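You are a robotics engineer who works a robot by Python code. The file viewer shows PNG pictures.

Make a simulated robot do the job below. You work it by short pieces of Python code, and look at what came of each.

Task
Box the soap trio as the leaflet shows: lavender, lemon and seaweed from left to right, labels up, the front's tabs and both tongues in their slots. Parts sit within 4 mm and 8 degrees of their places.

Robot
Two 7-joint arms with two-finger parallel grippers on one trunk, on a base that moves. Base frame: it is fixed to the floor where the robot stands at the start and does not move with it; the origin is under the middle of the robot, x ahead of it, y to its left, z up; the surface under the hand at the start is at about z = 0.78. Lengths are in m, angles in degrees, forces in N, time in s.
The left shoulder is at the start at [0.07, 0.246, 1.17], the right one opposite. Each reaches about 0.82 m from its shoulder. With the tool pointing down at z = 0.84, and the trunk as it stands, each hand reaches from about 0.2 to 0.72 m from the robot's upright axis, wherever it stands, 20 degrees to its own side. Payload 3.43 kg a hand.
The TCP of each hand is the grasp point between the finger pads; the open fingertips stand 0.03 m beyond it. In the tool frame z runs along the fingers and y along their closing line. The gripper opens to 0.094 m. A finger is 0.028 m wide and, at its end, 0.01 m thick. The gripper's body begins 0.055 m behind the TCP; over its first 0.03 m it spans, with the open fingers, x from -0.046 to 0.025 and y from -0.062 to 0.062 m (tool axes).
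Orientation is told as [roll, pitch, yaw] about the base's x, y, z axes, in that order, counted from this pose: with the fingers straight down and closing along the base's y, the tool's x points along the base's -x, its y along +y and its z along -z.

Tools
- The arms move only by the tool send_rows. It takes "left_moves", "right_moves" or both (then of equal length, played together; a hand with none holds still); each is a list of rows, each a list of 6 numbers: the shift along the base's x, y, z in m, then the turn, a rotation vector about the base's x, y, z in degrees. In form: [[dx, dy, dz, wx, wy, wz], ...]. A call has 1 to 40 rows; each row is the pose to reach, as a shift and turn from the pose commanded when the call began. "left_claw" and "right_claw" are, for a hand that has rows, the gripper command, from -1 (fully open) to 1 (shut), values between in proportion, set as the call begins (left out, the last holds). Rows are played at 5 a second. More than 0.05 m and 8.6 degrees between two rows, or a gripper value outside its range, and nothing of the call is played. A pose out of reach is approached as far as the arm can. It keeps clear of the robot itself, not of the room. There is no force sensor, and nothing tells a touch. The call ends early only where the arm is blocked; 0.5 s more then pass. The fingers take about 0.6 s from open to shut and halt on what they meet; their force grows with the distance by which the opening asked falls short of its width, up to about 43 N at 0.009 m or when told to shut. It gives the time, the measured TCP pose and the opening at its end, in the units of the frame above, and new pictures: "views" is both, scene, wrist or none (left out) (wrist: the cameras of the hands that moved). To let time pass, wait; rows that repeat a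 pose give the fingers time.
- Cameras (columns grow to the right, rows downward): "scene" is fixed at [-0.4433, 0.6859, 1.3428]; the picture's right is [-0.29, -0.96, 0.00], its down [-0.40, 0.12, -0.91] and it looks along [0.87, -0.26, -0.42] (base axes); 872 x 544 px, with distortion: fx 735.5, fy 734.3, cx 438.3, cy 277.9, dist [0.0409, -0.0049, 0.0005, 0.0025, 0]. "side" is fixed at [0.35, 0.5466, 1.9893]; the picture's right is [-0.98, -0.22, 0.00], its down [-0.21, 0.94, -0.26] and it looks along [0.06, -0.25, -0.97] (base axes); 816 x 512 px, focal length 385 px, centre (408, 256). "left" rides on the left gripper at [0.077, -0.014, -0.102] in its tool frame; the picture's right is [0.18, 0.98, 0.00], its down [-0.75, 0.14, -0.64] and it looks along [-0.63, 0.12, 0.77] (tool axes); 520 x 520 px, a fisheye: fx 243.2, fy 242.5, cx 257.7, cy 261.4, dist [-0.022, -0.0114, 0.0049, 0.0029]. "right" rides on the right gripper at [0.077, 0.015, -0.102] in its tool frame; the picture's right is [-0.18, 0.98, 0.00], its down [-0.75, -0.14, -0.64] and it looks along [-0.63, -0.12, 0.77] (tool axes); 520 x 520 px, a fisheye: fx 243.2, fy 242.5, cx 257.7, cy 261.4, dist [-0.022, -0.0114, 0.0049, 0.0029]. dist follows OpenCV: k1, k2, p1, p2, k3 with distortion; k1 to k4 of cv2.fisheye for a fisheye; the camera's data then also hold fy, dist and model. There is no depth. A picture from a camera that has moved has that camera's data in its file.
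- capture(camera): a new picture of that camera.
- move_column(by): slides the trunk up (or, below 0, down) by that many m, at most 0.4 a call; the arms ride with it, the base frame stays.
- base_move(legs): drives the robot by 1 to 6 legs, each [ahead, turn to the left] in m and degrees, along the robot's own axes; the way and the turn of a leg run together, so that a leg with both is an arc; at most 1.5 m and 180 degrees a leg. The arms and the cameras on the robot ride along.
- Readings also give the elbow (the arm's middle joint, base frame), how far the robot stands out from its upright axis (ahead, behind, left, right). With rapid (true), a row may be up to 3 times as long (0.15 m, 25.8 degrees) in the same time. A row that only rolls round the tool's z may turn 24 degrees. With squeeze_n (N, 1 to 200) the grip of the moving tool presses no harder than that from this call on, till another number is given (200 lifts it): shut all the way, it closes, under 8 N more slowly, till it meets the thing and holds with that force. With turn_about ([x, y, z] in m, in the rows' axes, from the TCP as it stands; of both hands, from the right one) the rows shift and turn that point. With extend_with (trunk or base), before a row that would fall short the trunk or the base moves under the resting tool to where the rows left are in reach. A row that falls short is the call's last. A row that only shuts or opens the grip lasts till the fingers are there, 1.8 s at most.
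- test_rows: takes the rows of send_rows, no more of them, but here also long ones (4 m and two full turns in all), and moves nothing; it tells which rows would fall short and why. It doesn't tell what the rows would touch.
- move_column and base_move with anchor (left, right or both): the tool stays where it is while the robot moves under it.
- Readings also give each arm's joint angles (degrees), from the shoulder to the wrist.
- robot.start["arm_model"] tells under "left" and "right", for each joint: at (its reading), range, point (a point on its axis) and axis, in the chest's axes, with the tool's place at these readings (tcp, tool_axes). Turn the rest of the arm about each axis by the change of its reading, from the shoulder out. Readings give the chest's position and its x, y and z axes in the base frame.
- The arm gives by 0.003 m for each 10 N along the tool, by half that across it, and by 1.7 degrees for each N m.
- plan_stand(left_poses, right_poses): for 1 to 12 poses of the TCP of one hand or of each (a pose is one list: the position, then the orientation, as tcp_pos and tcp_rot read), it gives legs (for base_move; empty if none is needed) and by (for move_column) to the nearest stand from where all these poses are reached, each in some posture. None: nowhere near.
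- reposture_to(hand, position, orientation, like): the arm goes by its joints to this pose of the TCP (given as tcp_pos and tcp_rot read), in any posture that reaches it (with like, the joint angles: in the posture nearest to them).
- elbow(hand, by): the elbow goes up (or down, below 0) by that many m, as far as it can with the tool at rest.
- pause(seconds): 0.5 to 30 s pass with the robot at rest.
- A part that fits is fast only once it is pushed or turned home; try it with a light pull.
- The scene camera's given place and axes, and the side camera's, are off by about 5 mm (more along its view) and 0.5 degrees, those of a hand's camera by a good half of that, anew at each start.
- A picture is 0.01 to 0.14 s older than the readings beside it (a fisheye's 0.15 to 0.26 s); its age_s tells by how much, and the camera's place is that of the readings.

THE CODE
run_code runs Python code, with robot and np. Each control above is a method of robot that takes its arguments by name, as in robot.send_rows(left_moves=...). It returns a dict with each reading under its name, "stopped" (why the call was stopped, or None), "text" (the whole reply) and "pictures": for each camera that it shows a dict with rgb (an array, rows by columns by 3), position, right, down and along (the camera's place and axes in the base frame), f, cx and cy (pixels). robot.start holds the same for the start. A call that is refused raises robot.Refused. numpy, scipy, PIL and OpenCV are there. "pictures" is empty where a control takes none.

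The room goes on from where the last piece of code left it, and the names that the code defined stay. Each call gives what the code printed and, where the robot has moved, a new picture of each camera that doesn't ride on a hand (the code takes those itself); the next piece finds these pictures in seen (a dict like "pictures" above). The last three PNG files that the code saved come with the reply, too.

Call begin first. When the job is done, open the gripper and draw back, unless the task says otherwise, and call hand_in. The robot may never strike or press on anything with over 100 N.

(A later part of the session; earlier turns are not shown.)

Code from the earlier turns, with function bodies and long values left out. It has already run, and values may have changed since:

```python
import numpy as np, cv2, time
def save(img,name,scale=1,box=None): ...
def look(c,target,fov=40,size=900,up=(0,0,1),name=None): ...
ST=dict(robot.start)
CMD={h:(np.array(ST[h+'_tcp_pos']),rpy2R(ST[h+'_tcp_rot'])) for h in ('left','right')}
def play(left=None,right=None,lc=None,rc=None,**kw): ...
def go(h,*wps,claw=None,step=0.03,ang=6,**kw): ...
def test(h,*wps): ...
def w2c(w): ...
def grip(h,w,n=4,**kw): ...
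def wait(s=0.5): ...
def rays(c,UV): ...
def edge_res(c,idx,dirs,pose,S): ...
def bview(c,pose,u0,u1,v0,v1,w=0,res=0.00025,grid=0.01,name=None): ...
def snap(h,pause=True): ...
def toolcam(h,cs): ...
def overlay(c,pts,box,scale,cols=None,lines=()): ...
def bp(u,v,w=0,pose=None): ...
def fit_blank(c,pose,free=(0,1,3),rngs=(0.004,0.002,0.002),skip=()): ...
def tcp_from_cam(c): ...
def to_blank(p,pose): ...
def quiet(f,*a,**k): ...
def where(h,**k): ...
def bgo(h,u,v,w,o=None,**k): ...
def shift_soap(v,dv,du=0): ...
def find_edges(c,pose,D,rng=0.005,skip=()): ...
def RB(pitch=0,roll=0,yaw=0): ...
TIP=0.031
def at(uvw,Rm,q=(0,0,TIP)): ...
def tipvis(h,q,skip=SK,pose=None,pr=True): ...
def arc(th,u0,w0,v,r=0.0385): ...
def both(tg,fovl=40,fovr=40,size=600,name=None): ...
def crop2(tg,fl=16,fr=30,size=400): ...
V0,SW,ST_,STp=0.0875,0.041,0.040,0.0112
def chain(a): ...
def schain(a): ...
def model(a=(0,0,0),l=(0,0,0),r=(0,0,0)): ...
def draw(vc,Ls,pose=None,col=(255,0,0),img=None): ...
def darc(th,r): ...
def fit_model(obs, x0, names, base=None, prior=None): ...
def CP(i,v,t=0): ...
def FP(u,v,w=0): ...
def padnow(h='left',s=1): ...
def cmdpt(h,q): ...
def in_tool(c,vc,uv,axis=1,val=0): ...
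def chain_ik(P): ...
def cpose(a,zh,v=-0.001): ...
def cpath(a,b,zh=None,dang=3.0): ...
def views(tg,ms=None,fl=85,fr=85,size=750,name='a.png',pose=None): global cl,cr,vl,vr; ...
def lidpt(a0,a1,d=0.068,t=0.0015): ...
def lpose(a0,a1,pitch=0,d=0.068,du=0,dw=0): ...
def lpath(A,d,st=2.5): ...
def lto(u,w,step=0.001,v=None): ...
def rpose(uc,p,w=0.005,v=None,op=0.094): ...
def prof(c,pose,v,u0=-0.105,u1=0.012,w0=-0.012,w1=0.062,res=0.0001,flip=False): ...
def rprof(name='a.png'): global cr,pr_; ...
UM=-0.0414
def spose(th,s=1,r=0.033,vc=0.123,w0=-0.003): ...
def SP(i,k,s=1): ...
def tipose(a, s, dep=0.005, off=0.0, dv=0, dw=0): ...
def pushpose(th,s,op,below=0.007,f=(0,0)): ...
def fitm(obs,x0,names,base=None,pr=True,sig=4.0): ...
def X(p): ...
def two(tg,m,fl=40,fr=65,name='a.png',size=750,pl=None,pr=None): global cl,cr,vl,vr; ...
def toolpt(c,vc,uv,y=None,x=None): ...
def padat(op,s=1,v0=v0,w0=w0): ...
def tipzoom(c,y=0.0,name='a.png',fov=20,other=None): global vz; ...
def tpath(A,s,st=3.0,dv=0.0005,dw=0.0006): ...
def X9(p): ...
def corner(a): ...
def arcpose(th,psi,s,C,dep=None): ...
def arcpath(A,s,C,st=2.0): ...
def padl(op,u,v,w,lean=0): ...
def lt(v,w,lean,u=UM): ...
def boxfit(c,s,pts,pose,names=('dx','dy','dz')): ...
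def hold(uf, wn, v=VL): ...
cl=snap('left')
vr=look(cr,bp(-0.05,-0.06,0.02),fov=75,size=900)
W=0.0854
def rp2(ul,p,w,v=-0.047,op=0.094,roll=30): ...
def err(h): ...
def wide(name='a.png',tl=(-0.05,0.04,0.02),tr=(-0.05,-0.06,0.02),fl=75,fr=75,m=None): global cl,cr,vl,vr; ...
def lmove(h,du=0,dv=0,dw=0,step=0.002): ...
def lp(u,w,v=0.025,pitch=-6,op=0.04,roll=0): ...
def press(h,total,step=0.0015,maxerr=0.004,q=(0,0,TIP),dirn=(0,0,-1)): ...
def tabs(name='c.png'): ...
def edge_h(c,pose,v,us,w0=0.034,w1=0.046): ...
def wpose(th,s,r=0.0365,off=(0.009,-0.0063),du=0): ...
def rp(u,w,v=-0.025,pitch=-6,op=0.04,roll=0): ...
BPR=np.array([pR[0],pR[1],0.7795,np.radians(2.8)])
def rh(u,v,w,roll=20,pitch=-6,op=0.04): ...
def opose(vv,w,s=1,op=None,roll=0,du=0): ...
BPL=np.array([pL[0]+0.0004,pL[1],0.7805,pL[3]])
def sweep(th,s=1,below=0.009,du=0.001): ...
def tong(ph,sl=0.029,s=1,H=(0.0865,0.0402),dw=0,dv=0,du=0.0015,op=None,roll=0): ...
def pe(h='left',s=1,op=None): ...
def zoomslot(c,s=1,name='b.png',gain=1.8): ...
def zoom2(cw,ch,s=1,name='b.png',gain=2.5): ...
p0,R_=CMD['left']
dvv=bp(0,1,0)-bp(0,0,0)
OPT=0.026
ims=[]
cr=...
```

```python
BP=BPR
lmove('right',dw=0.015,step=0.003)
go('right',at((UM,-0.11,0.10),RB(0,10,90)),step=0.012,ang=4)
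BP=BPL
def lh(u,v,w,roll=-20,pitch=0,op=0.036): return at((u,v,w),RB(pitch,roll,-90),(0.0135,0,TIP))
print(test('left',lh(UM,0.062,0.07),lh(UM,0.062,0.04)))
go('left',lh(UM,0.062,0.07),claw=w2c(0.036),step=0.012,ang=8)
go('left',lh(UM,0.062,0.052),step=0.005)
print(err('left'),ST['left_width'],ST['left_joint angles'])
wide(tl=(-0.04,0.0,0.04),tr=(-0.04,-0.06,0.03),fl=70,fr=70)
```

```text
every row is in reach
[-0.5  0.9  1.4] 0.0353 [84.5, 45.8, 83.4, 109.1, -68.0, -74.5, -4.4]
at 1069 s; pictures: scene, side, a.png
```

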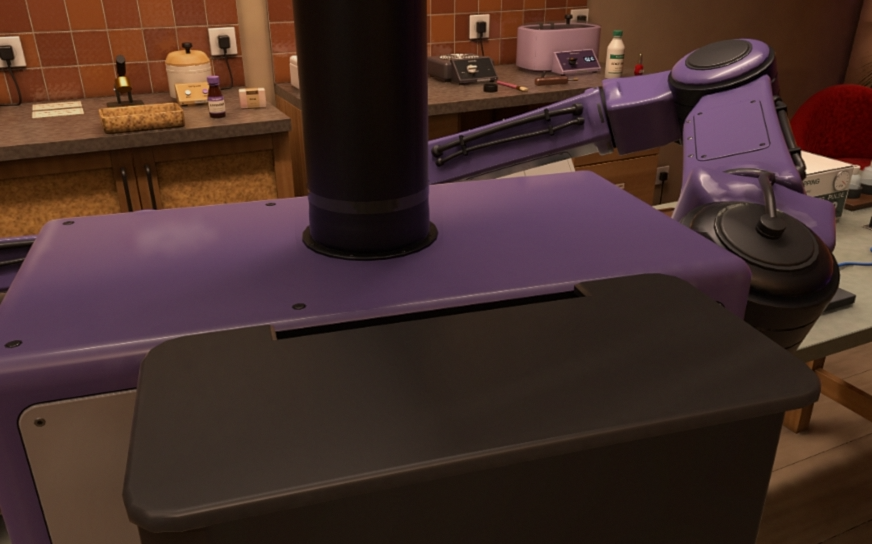

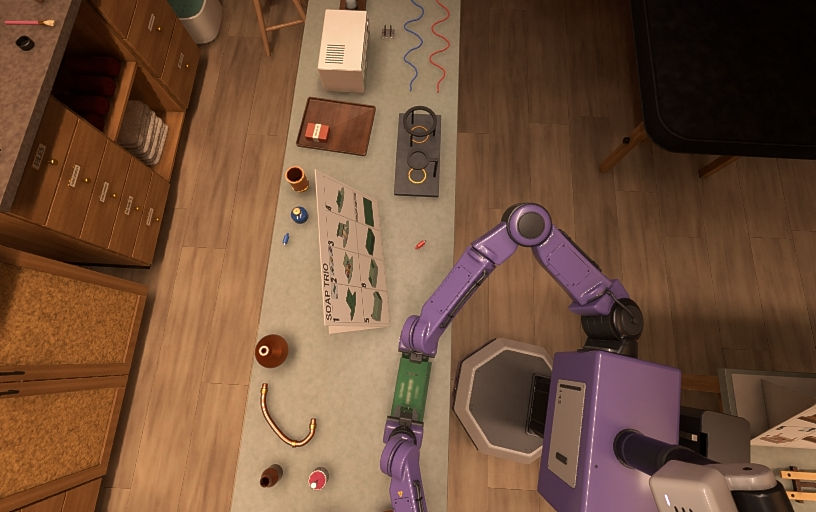

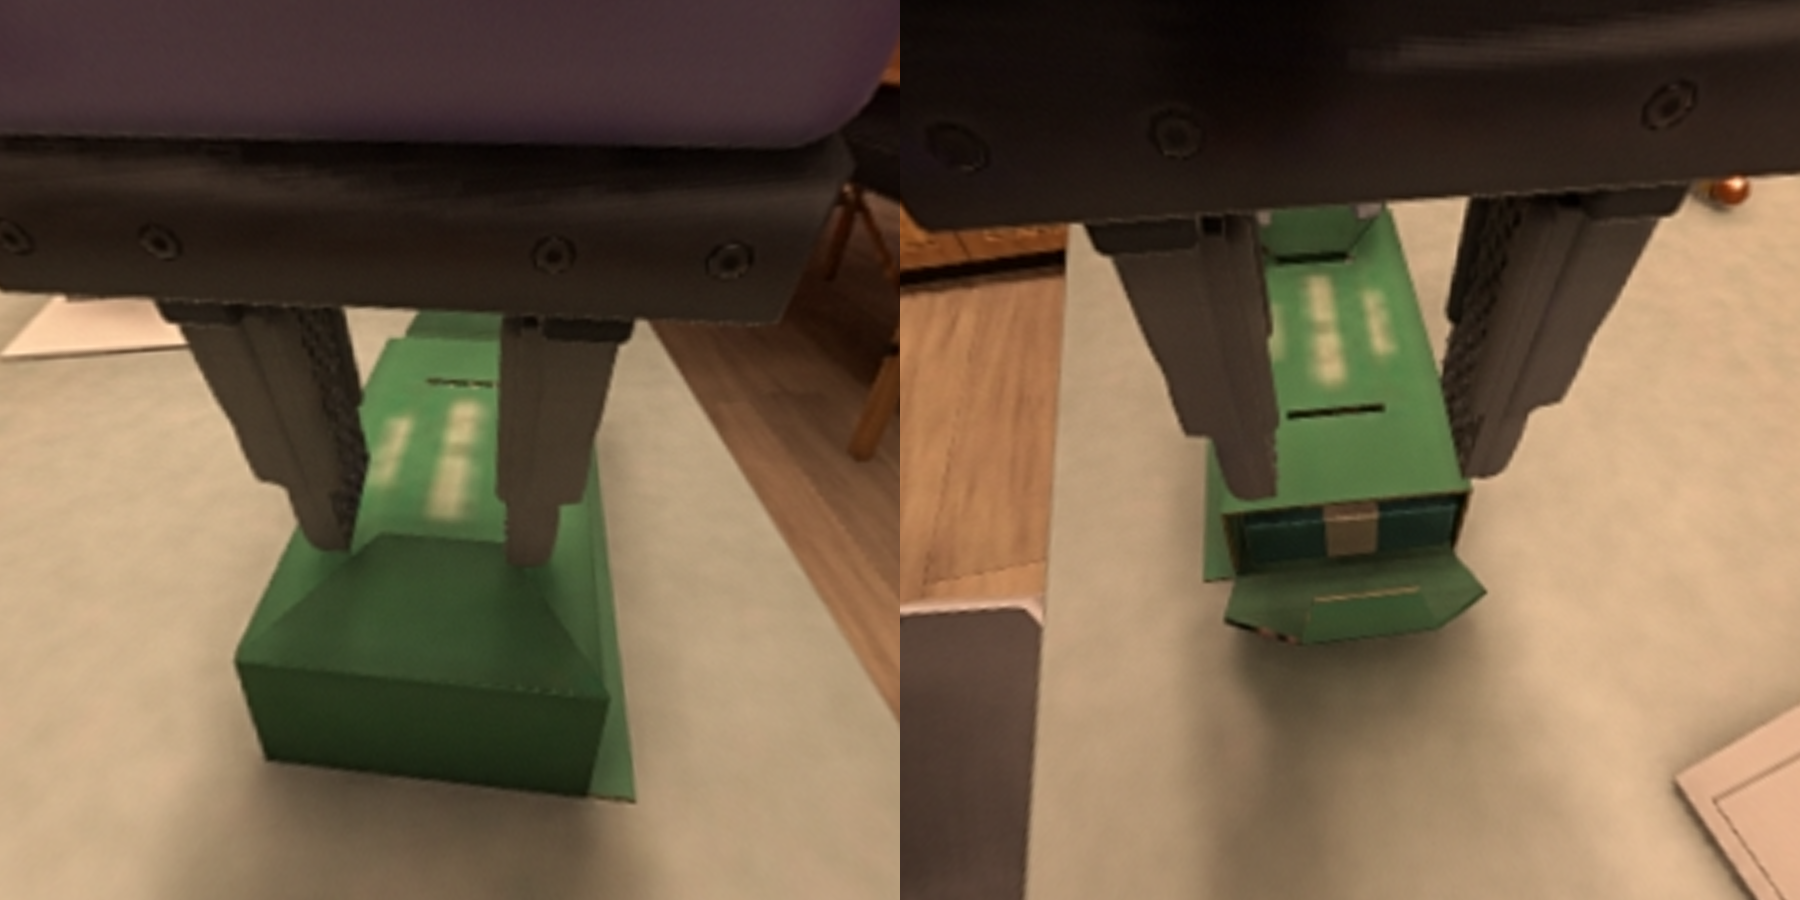

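```python
BP=BPL
go('left',lh(UM+0.001,0.063,0.045),step=0.003)
press('left',0.009,step=0.0015,q=(0.0135,0,TIP),maxerr=0.0035)
BP=BPR; OPT=0.034
print(test('right',opose(0.155,0.10,-1),opose(0.155,0.045,-1),opose(0.087,0.07,-1),opose(0.058,0.04,-1)))
go('right',opose(0.155,0.10,-1),claw=w2c(OPT),step=0.012,ang=8)
go('right',opose(0.155,0.078,-1),step=0.006)
print(err('left'),err('right'),ST['right_width'],ST['right_joint angles'])
wide(tl=(-0.04,-0.05,0.04),tr=(-0.04,-0.10,0.04),fl=50,fr=75)
```

```text
cmd [-40.4  63.   43.5] meas [-39.3  64.6  43.9]
cmd [-40.4  63.   42. ] meas [-40.6  64.5  42.8]
cmd [-40.4  63.   40.5] meas [-40.6  64.2  42.6]
cmd [-40.4  63.   39. ] meas [-40.6  64.   42.4]
cmd [-40.4  63.   37.5] meas [-42.3  63.7  41.6]
contact
every row is in reach
[-2.   0.9  4.1] [-0.2  2.7 -1.6] 0.0338 [124.5, 22.6, 41.7, 104.5, -44.0, -63.7, 72.8]
at 1077 s; pictures: scene, side, a.png
```

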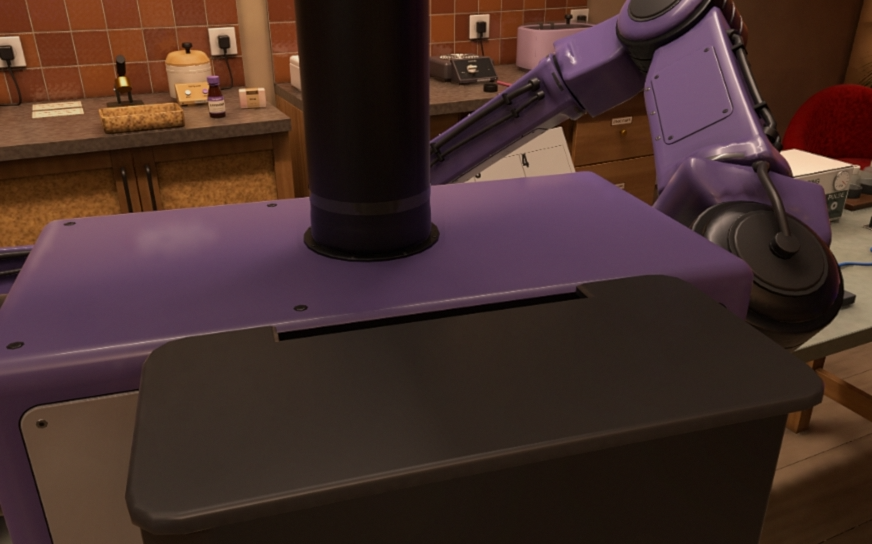

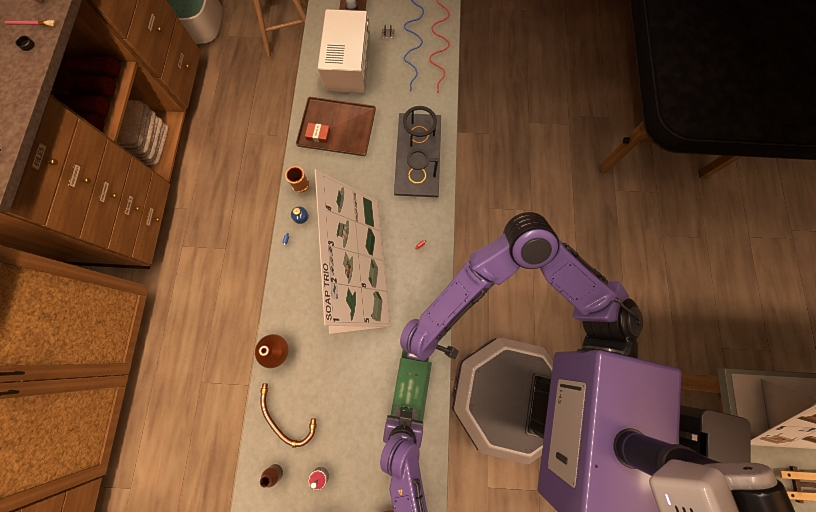

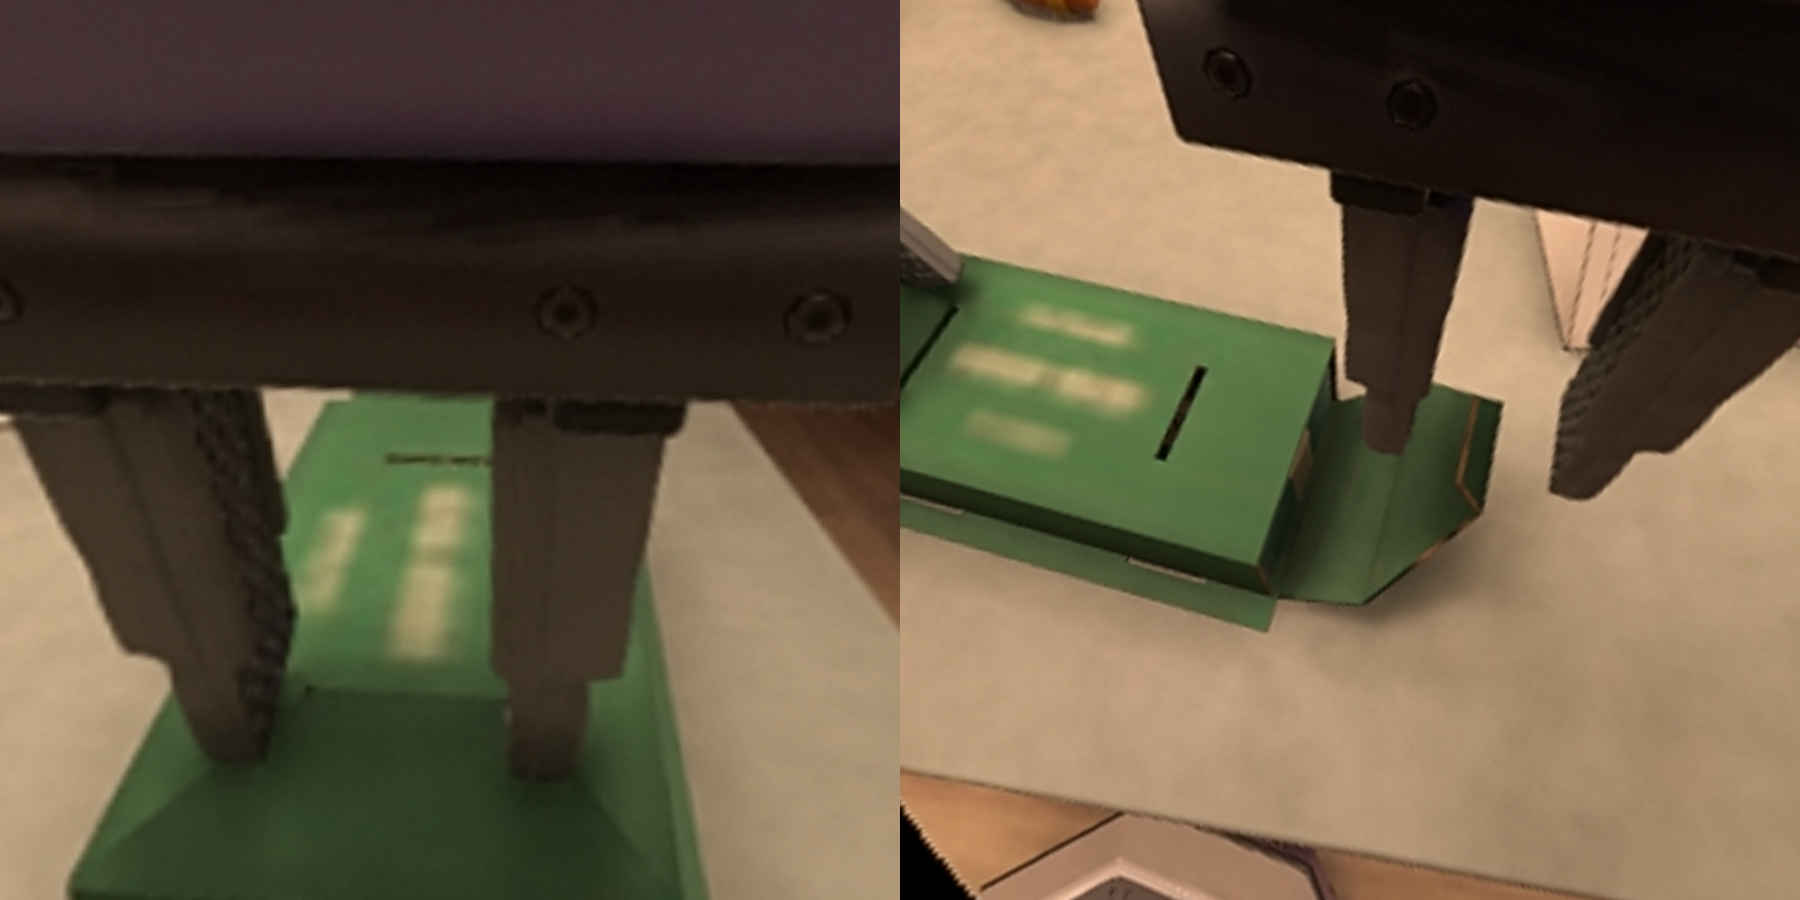

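```python
obsR=[(vr,(434,338),CP(1,-W)),(vr,(358,566),CP(2,-W)),(vr,(368,632),FP(-0.0936,-V0,0)),(vr,(464,604),SP(1,-1,-1)),(vr,(603,403),SP(2,1,-1)),(vr,(582,512),SP(2,-1,-1)),(vr,(577,398),SP(3,1,-1)),(vr,(559,482),SP(3,-1,-1)),(vr,(303,367),FP(-0.023,-0.046,0.0393)),(vr,(261,460),FP(-0.060,-0.046,0.0393)),(vr,(306,581),FP(-0.083,-0.062,0)),(vr,(227,559),FP(-0.083,-0.033,0)),(vr,(63,512),FP(-0.083,0.033,0))]
BP=BPR; stR,pR=fitm(obsR,[45,8,85,0,0,0,0],['r0','r1','r2','dx','dy','dz','da'],sig=6)
Sx=schain((stR['r0'],stR['r1'],stR['r2'])); print(np.round(Sx*1000,1),pR)
print(pe('right',-1),np.round(cmdpt('right',(0,-OPT/2,TIP))*1000,1))
```

```text
{'r0': 43.8, 'r1': 8.7, 'r2': 85.8, 'dx': -0.8, 'dy': 1.2, 'dz': 1.8, 'da': 0.2} res [ 1.  2. -1. -1. -1. -1.  0. -0.  1.  1.  1.  2. -0. -3. -0. -1. -0. -2.
 -3.  4.  1. -1.  3. -1. -0. -1.]
[[ 87.5   0. ]
 [117.1  28.4]
 [141.4  60.1]
 [133.1  67.6]] [0.36241968 0.64037949 0.78125549 0.05186216]
[ -41.7 -152.2   76.4] [ -41.4 -155.    78. ]
at 1077 s; pictures: none, as the robot has not moved
```

```python
BPR=np.array([0.3625,0.6403,0.781,np.radians(3.0)]); BP=BPR
go('right',opose(0.153,0.050,-1),step=0.006)
play(right=[sweep(t,-1,below=0.008,du=0) for t in np.arange(45,88.1,2)])
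print(err('right'),pe('right',-1))
wide(tl=(-0.04,-0.05,0.04),tr=(-0.04,-0.07,0.045),fl=50,fr=60,name='b.png')
play(right=[tong(p,sl=0.030-0.003*(92-p)/60,s=-1,dw=0.001,dv=0.002,du=0) for p in np.arange(92,34.9,-3)])
print(err('right'),err('left'),pe('right',-1))
wide(tl=(-0.04,-0.05,0.045),tr=(-0.045,-0.06,0.04),fl=30,fr=45)
```

```text
[ 0.5  1.8 -1.4] [-41.1 -91.1  70.8]
[0.7 3.3 0.1] [-2.   0.9  4.1] [-40.7 -63.7  57.7]
at 1089 s; pictures: scene, side, b.png, a.png
```

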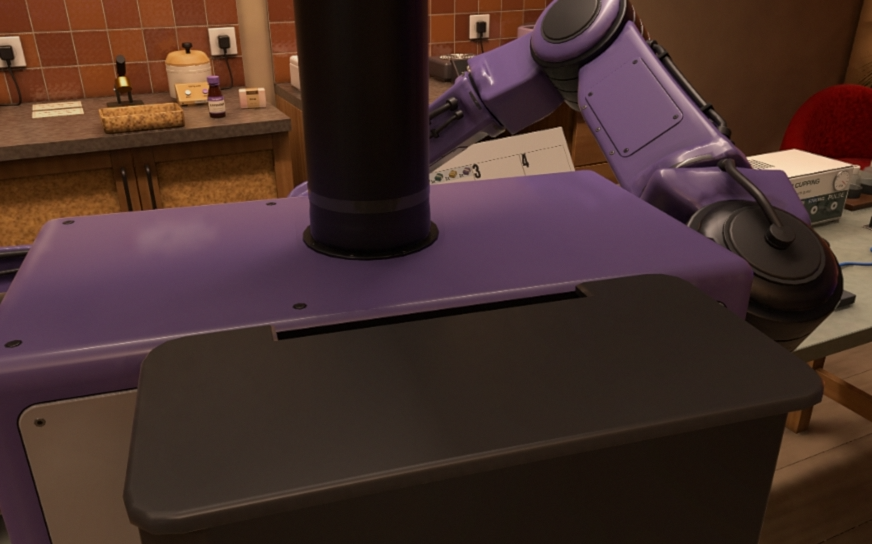

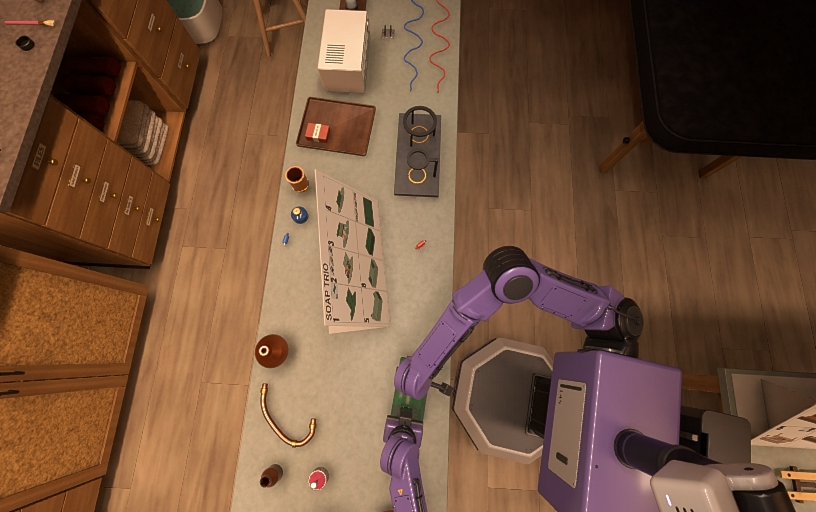

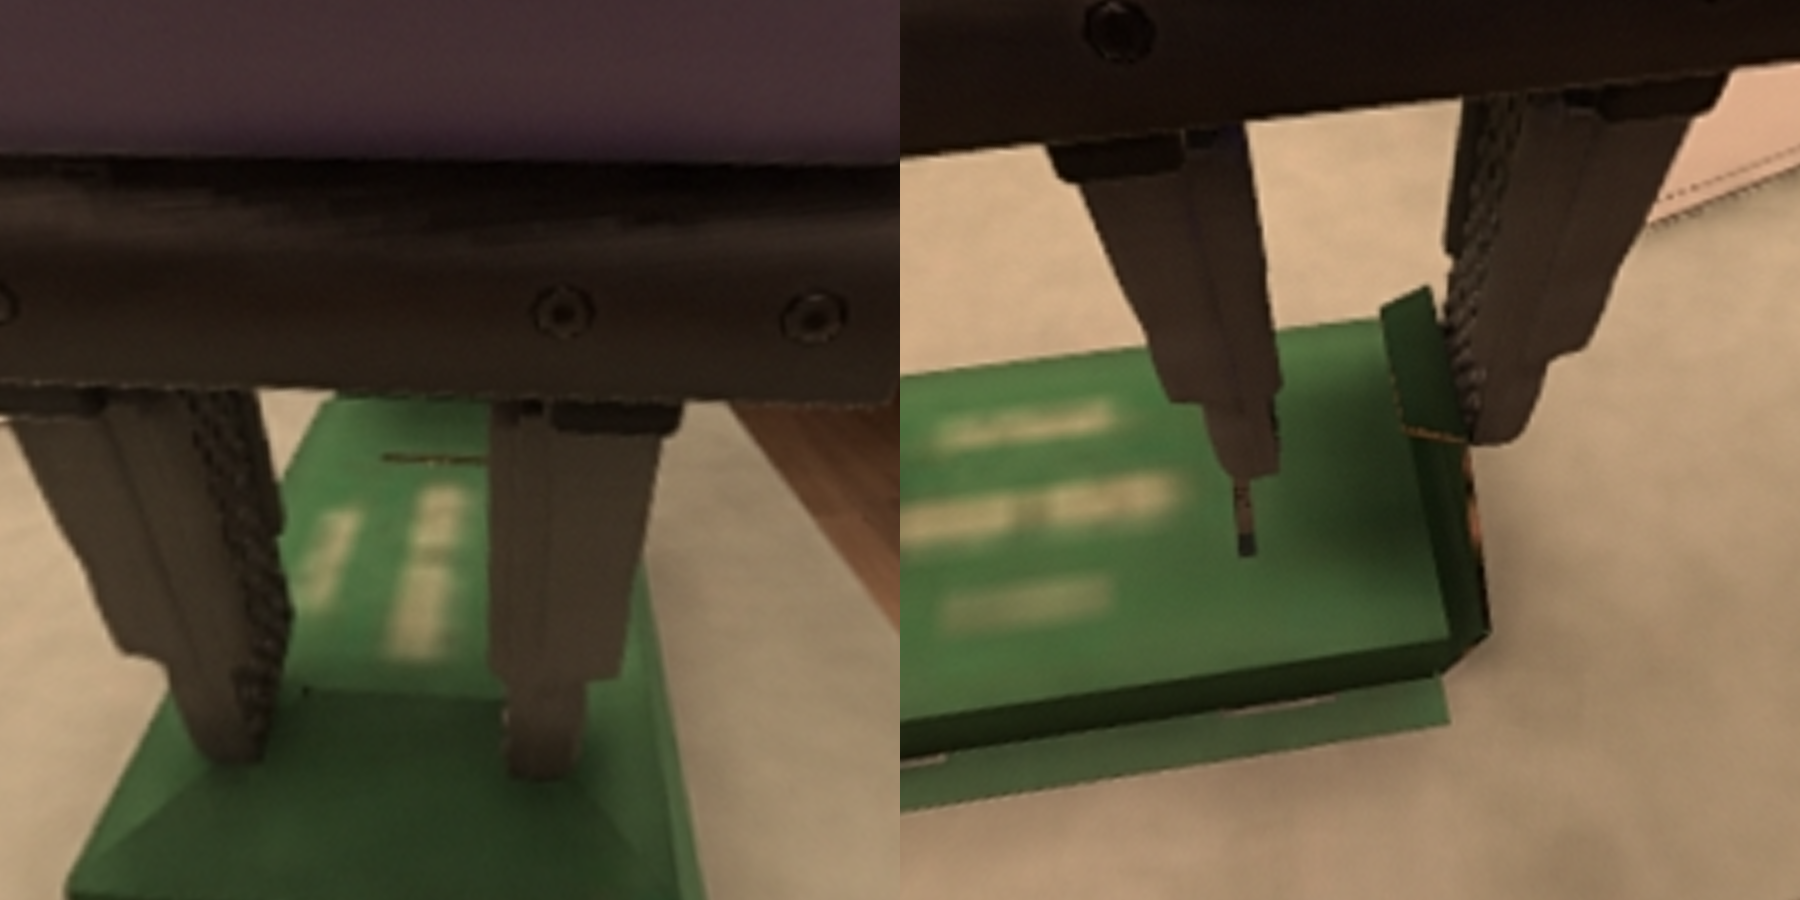

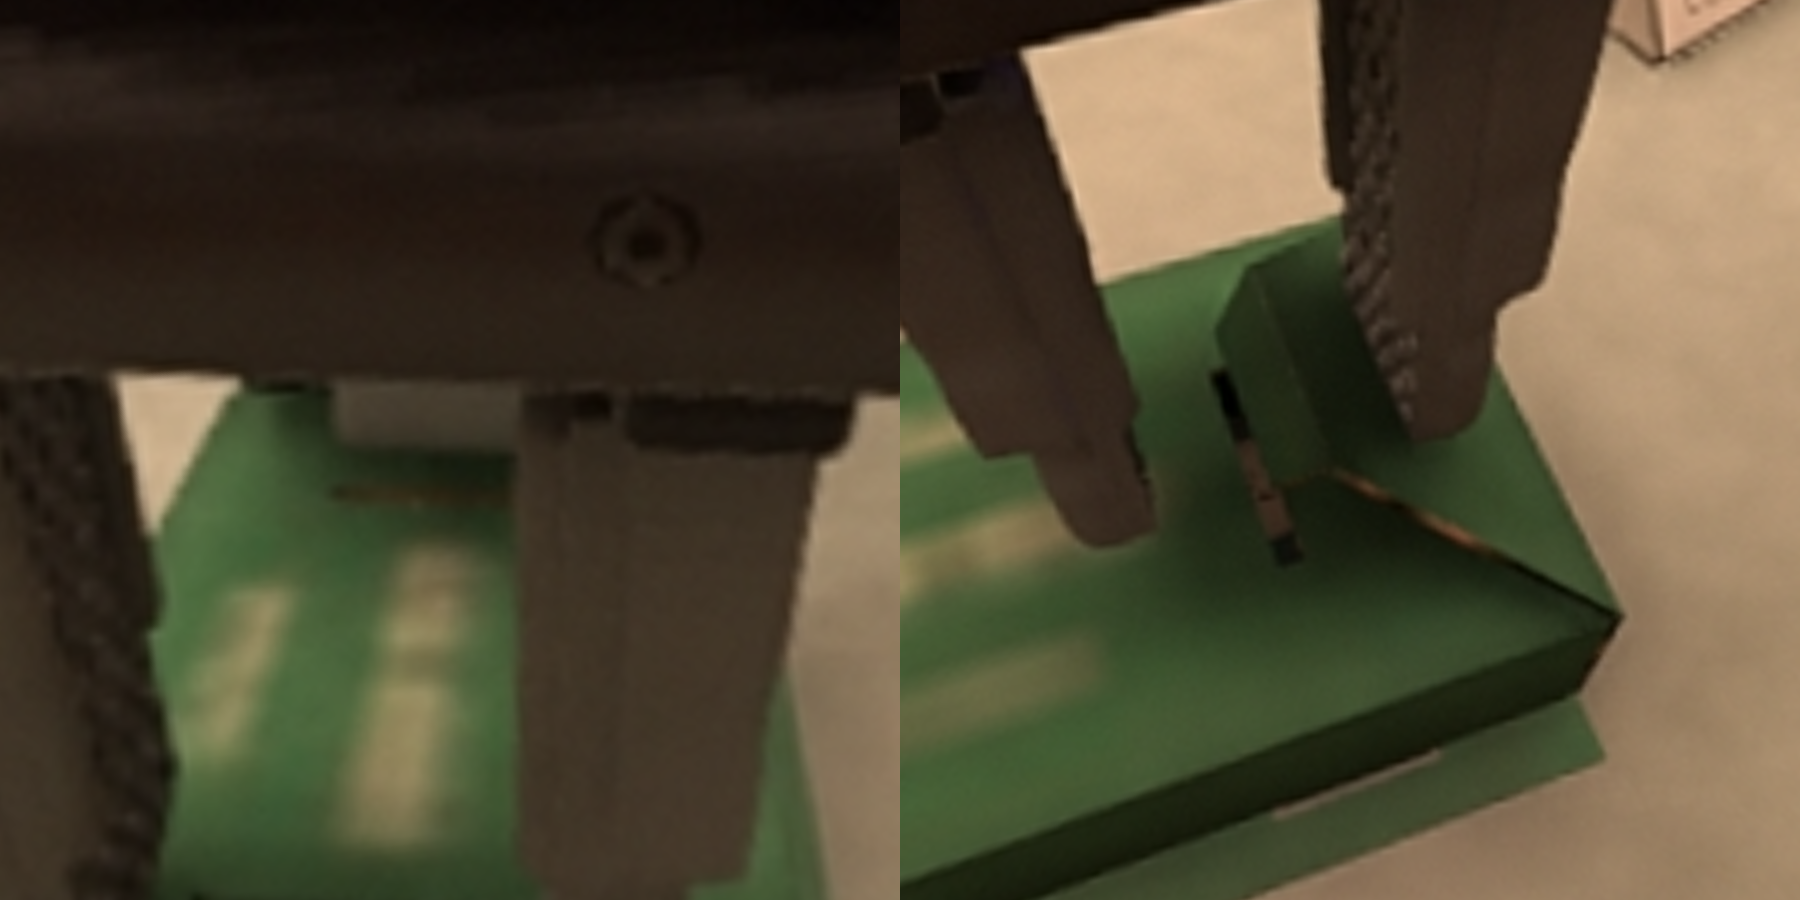

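```python
lmove('right',dw=-0.007,step=0.001)
print(err('right'),pe('right',-1))
wide(tl=(-0.04,-0.05,0.045),tr=(-0.045,-0.06,0.04),fl=30,fr=45,name='c.png')
p0,R_=CMD['right']; dvv=bp(0,1,0)-bp(0,0,0)
OPT=0.021
play(right=[(p0-dvv*0.0065*k/4,R_) for k in (1,2,3,4,4,4,4,4)],rc=w2c(OPT),squeeze_n=5)
print(ST['right_width'],err('right'),pe('right',-1),pe('right',1))
wide(tl=(-0.04,-0.05,0.045),tr=(-0.045,-0.06,0.04),fl=30,fr=45)
z,z2=zoom2(cr,cl,-1)
```

```text
[-0.5  2.1  0.4] [-41.9 -64.8  51. ]
0.0216 [ 0.3  2.8 -0.9] [-41.  -64.2  49.7] [-41.  -43.2  49.5]
at 1094 s; pictures: scene, side, c.png, a.png, b.png
```

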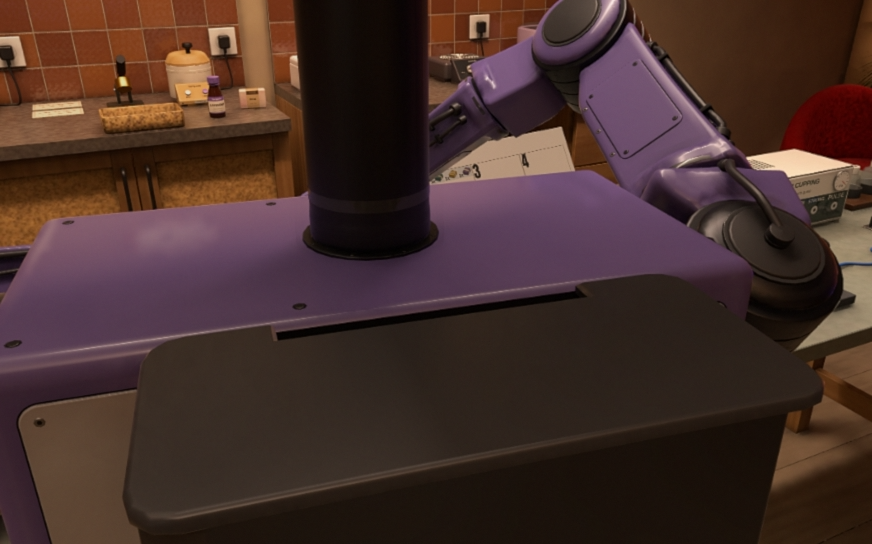

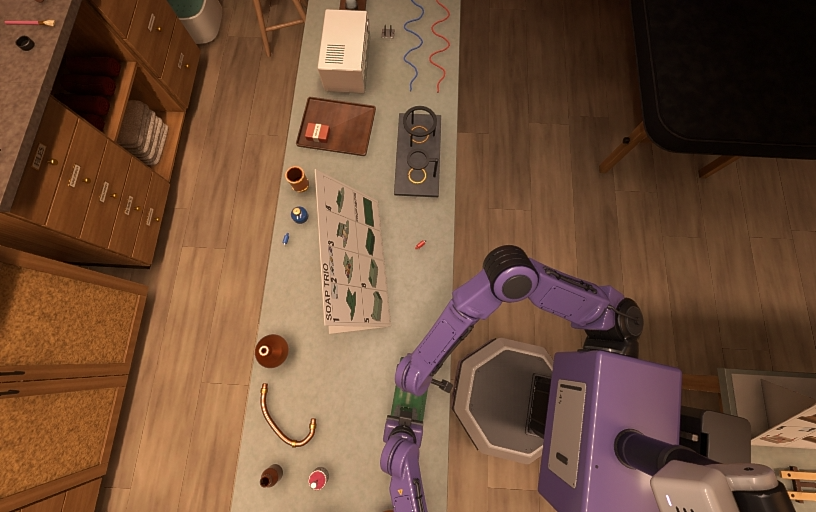

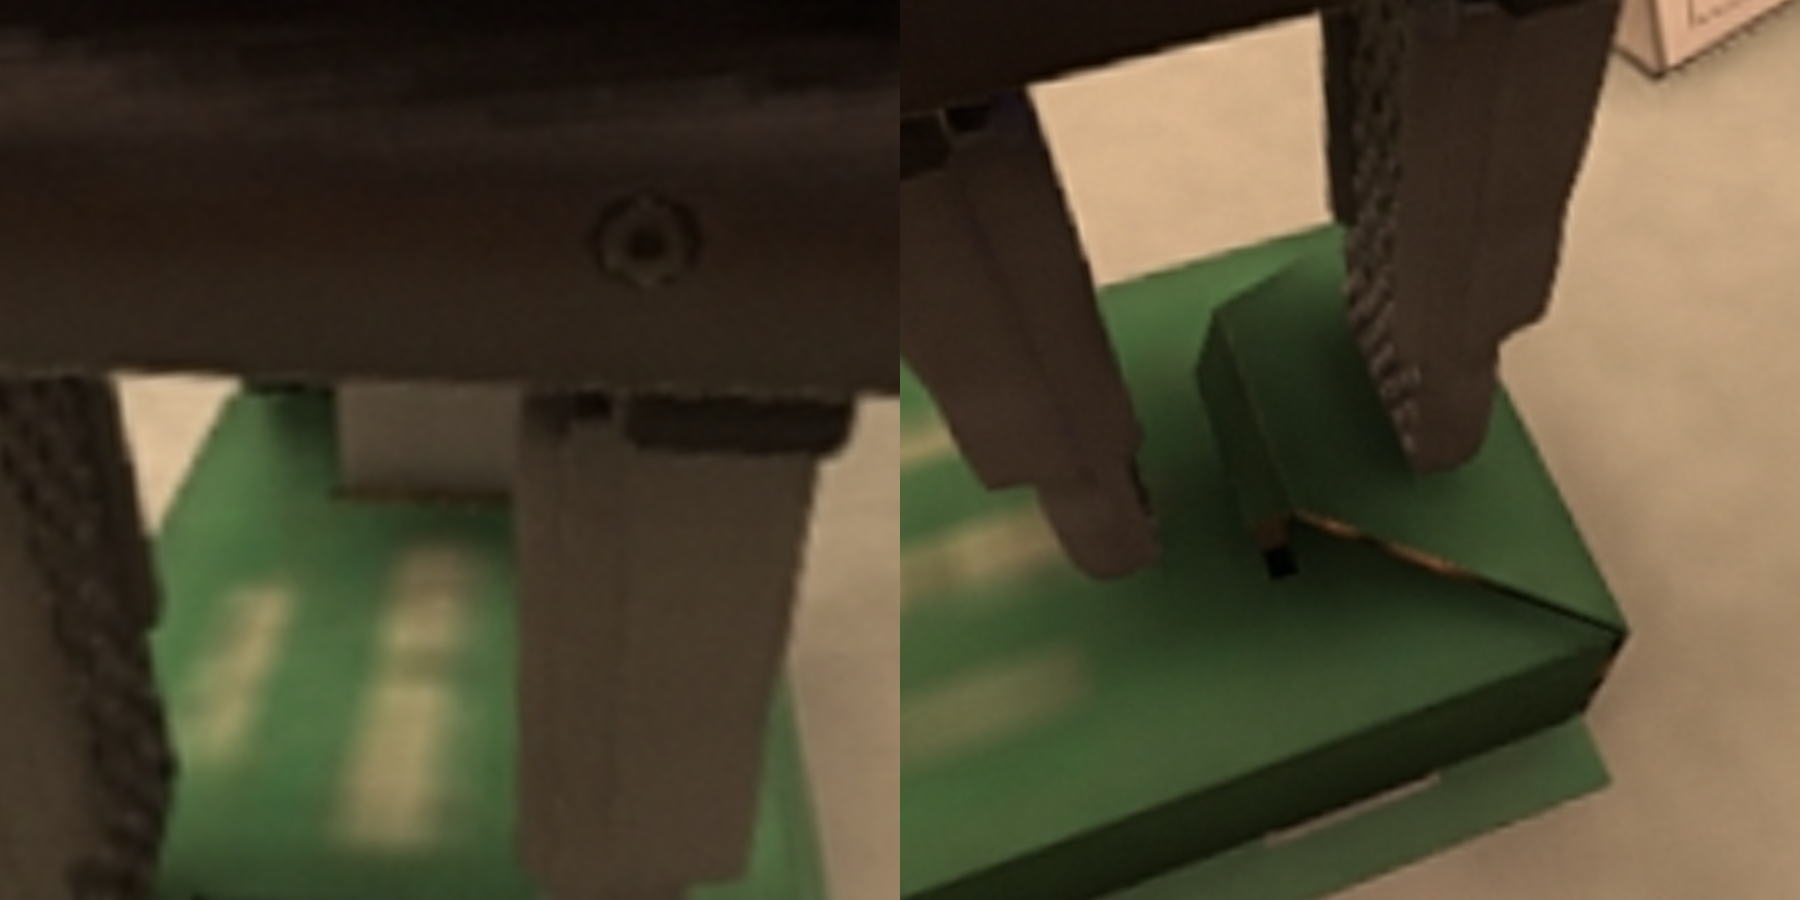

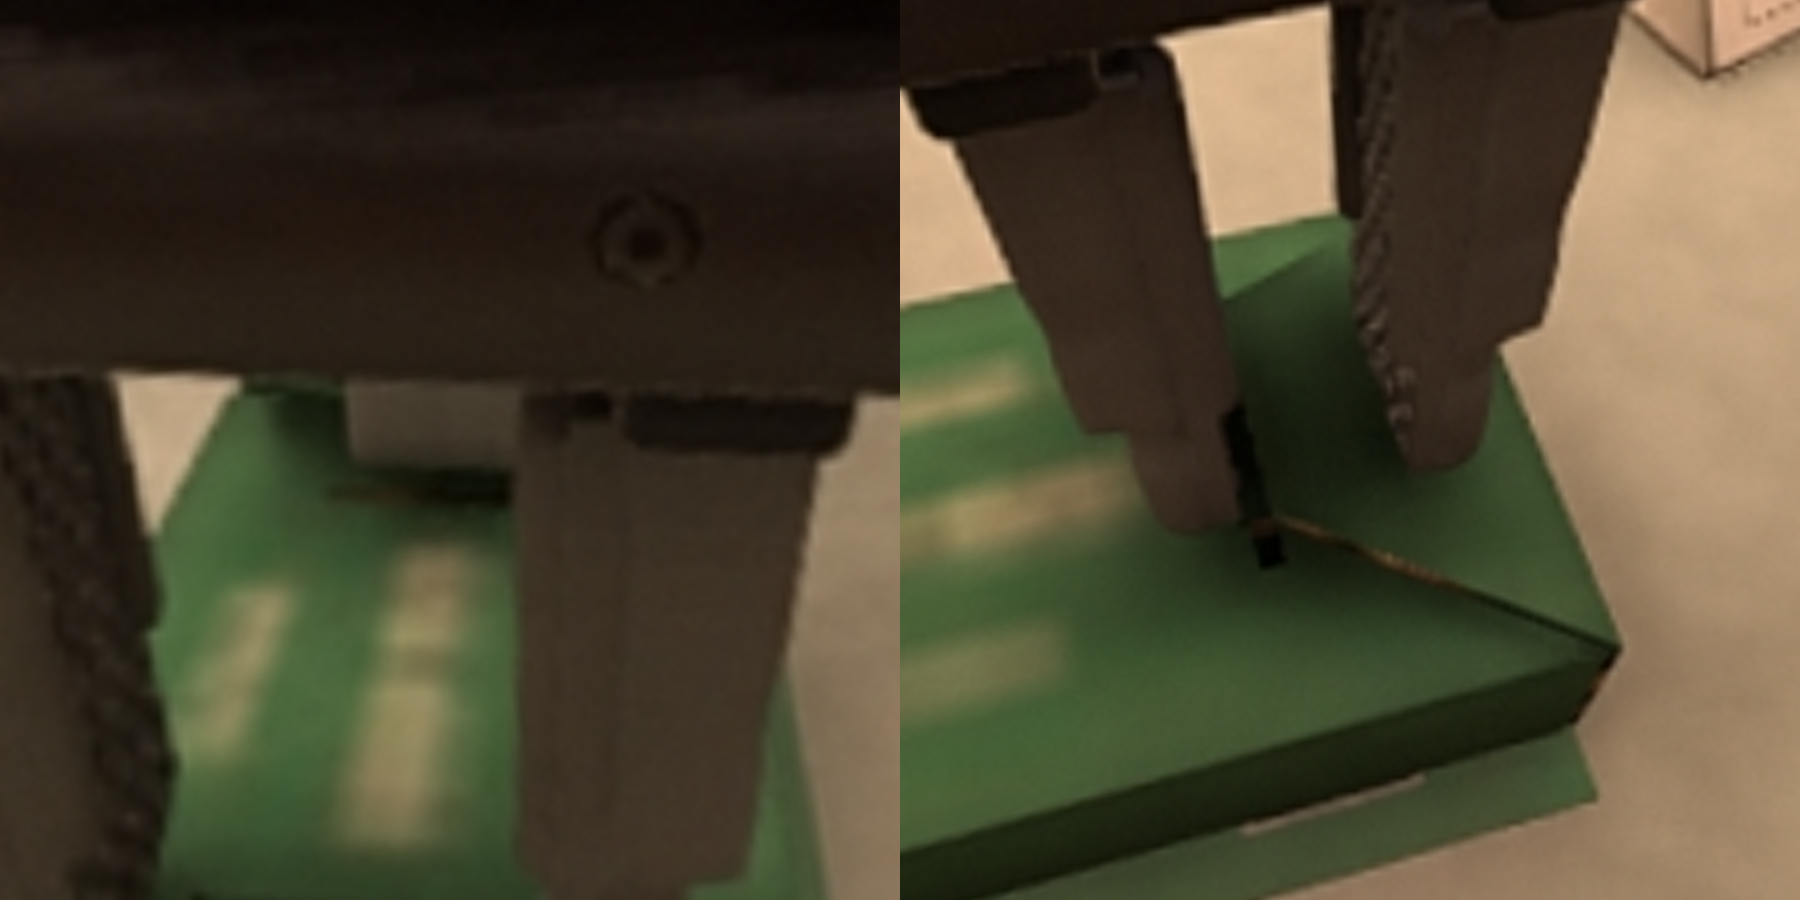

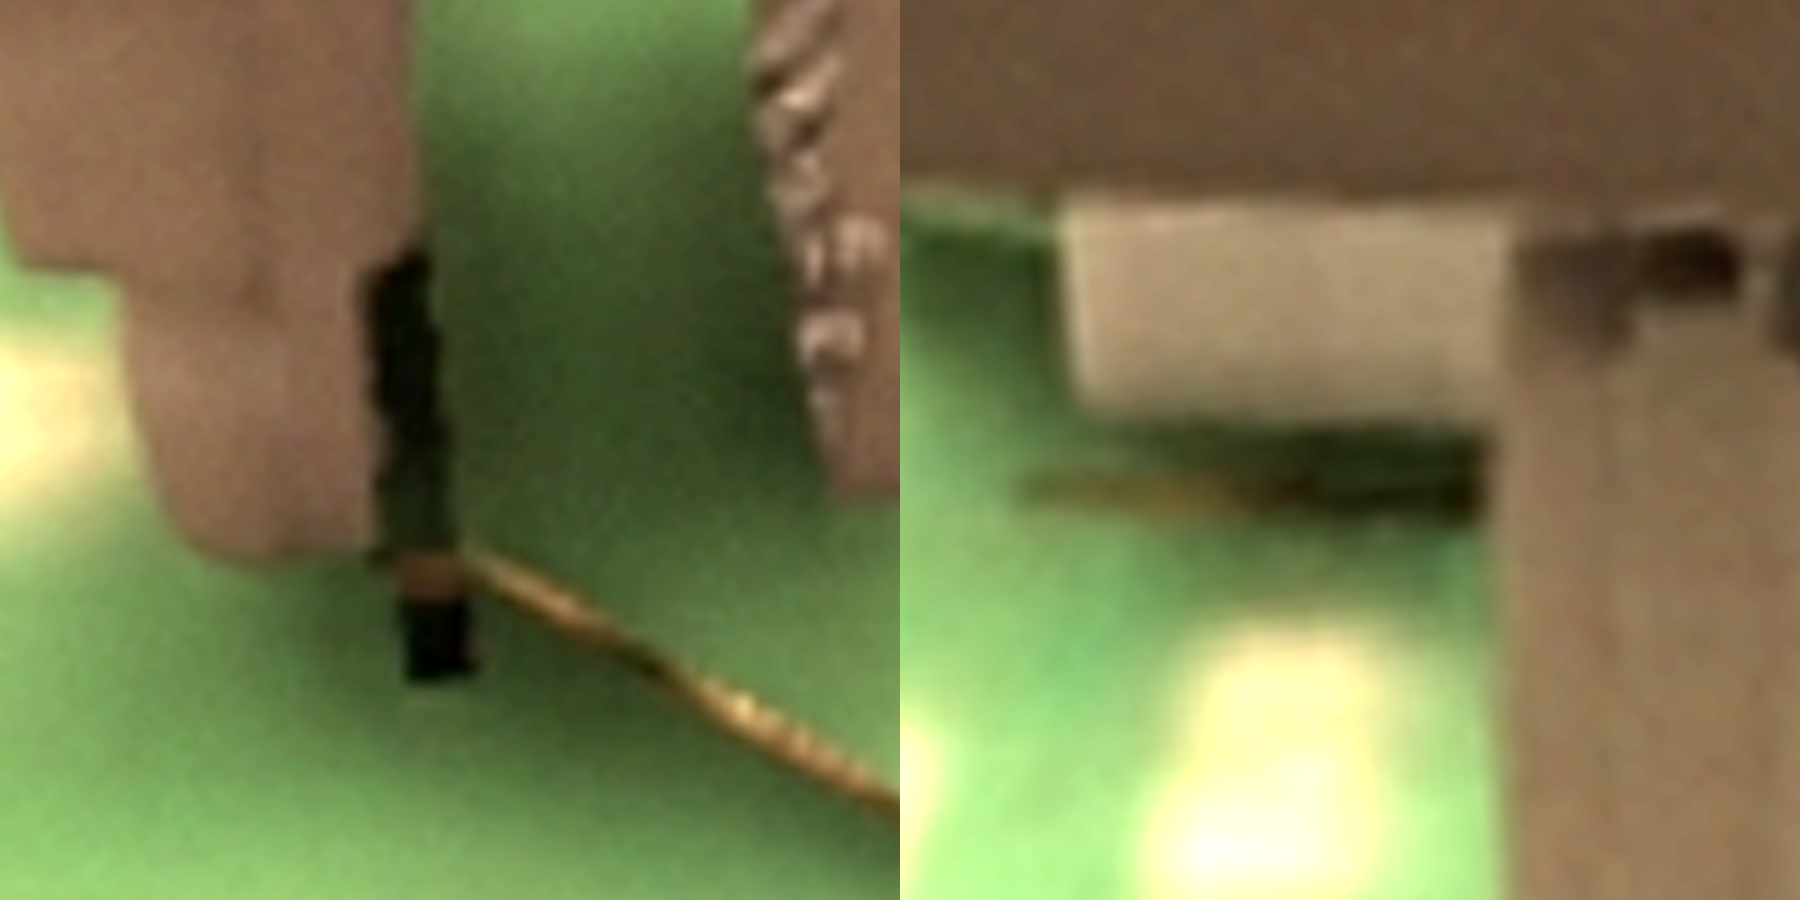

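```python
OPT=0.017
grip('right',OPT,n=5,squeeze_n=5)
print(ST['right_width'],err('right'),pe('right',-1),pe('right',1))
wide(tl=(-0.04,-0.05,0.045),tr=(-0.045,-0.06,0.04),fl=30,fr=45)
z,z2=zoom2(cr,cl,-1)
```

```text
0.0178 [ 0.5  2.8 -0.9] [-41.  -62.2  49.6] [-40.9 -45.2  49.6]
at 1096 s; pictures: scene, side, a.png, b.png
```

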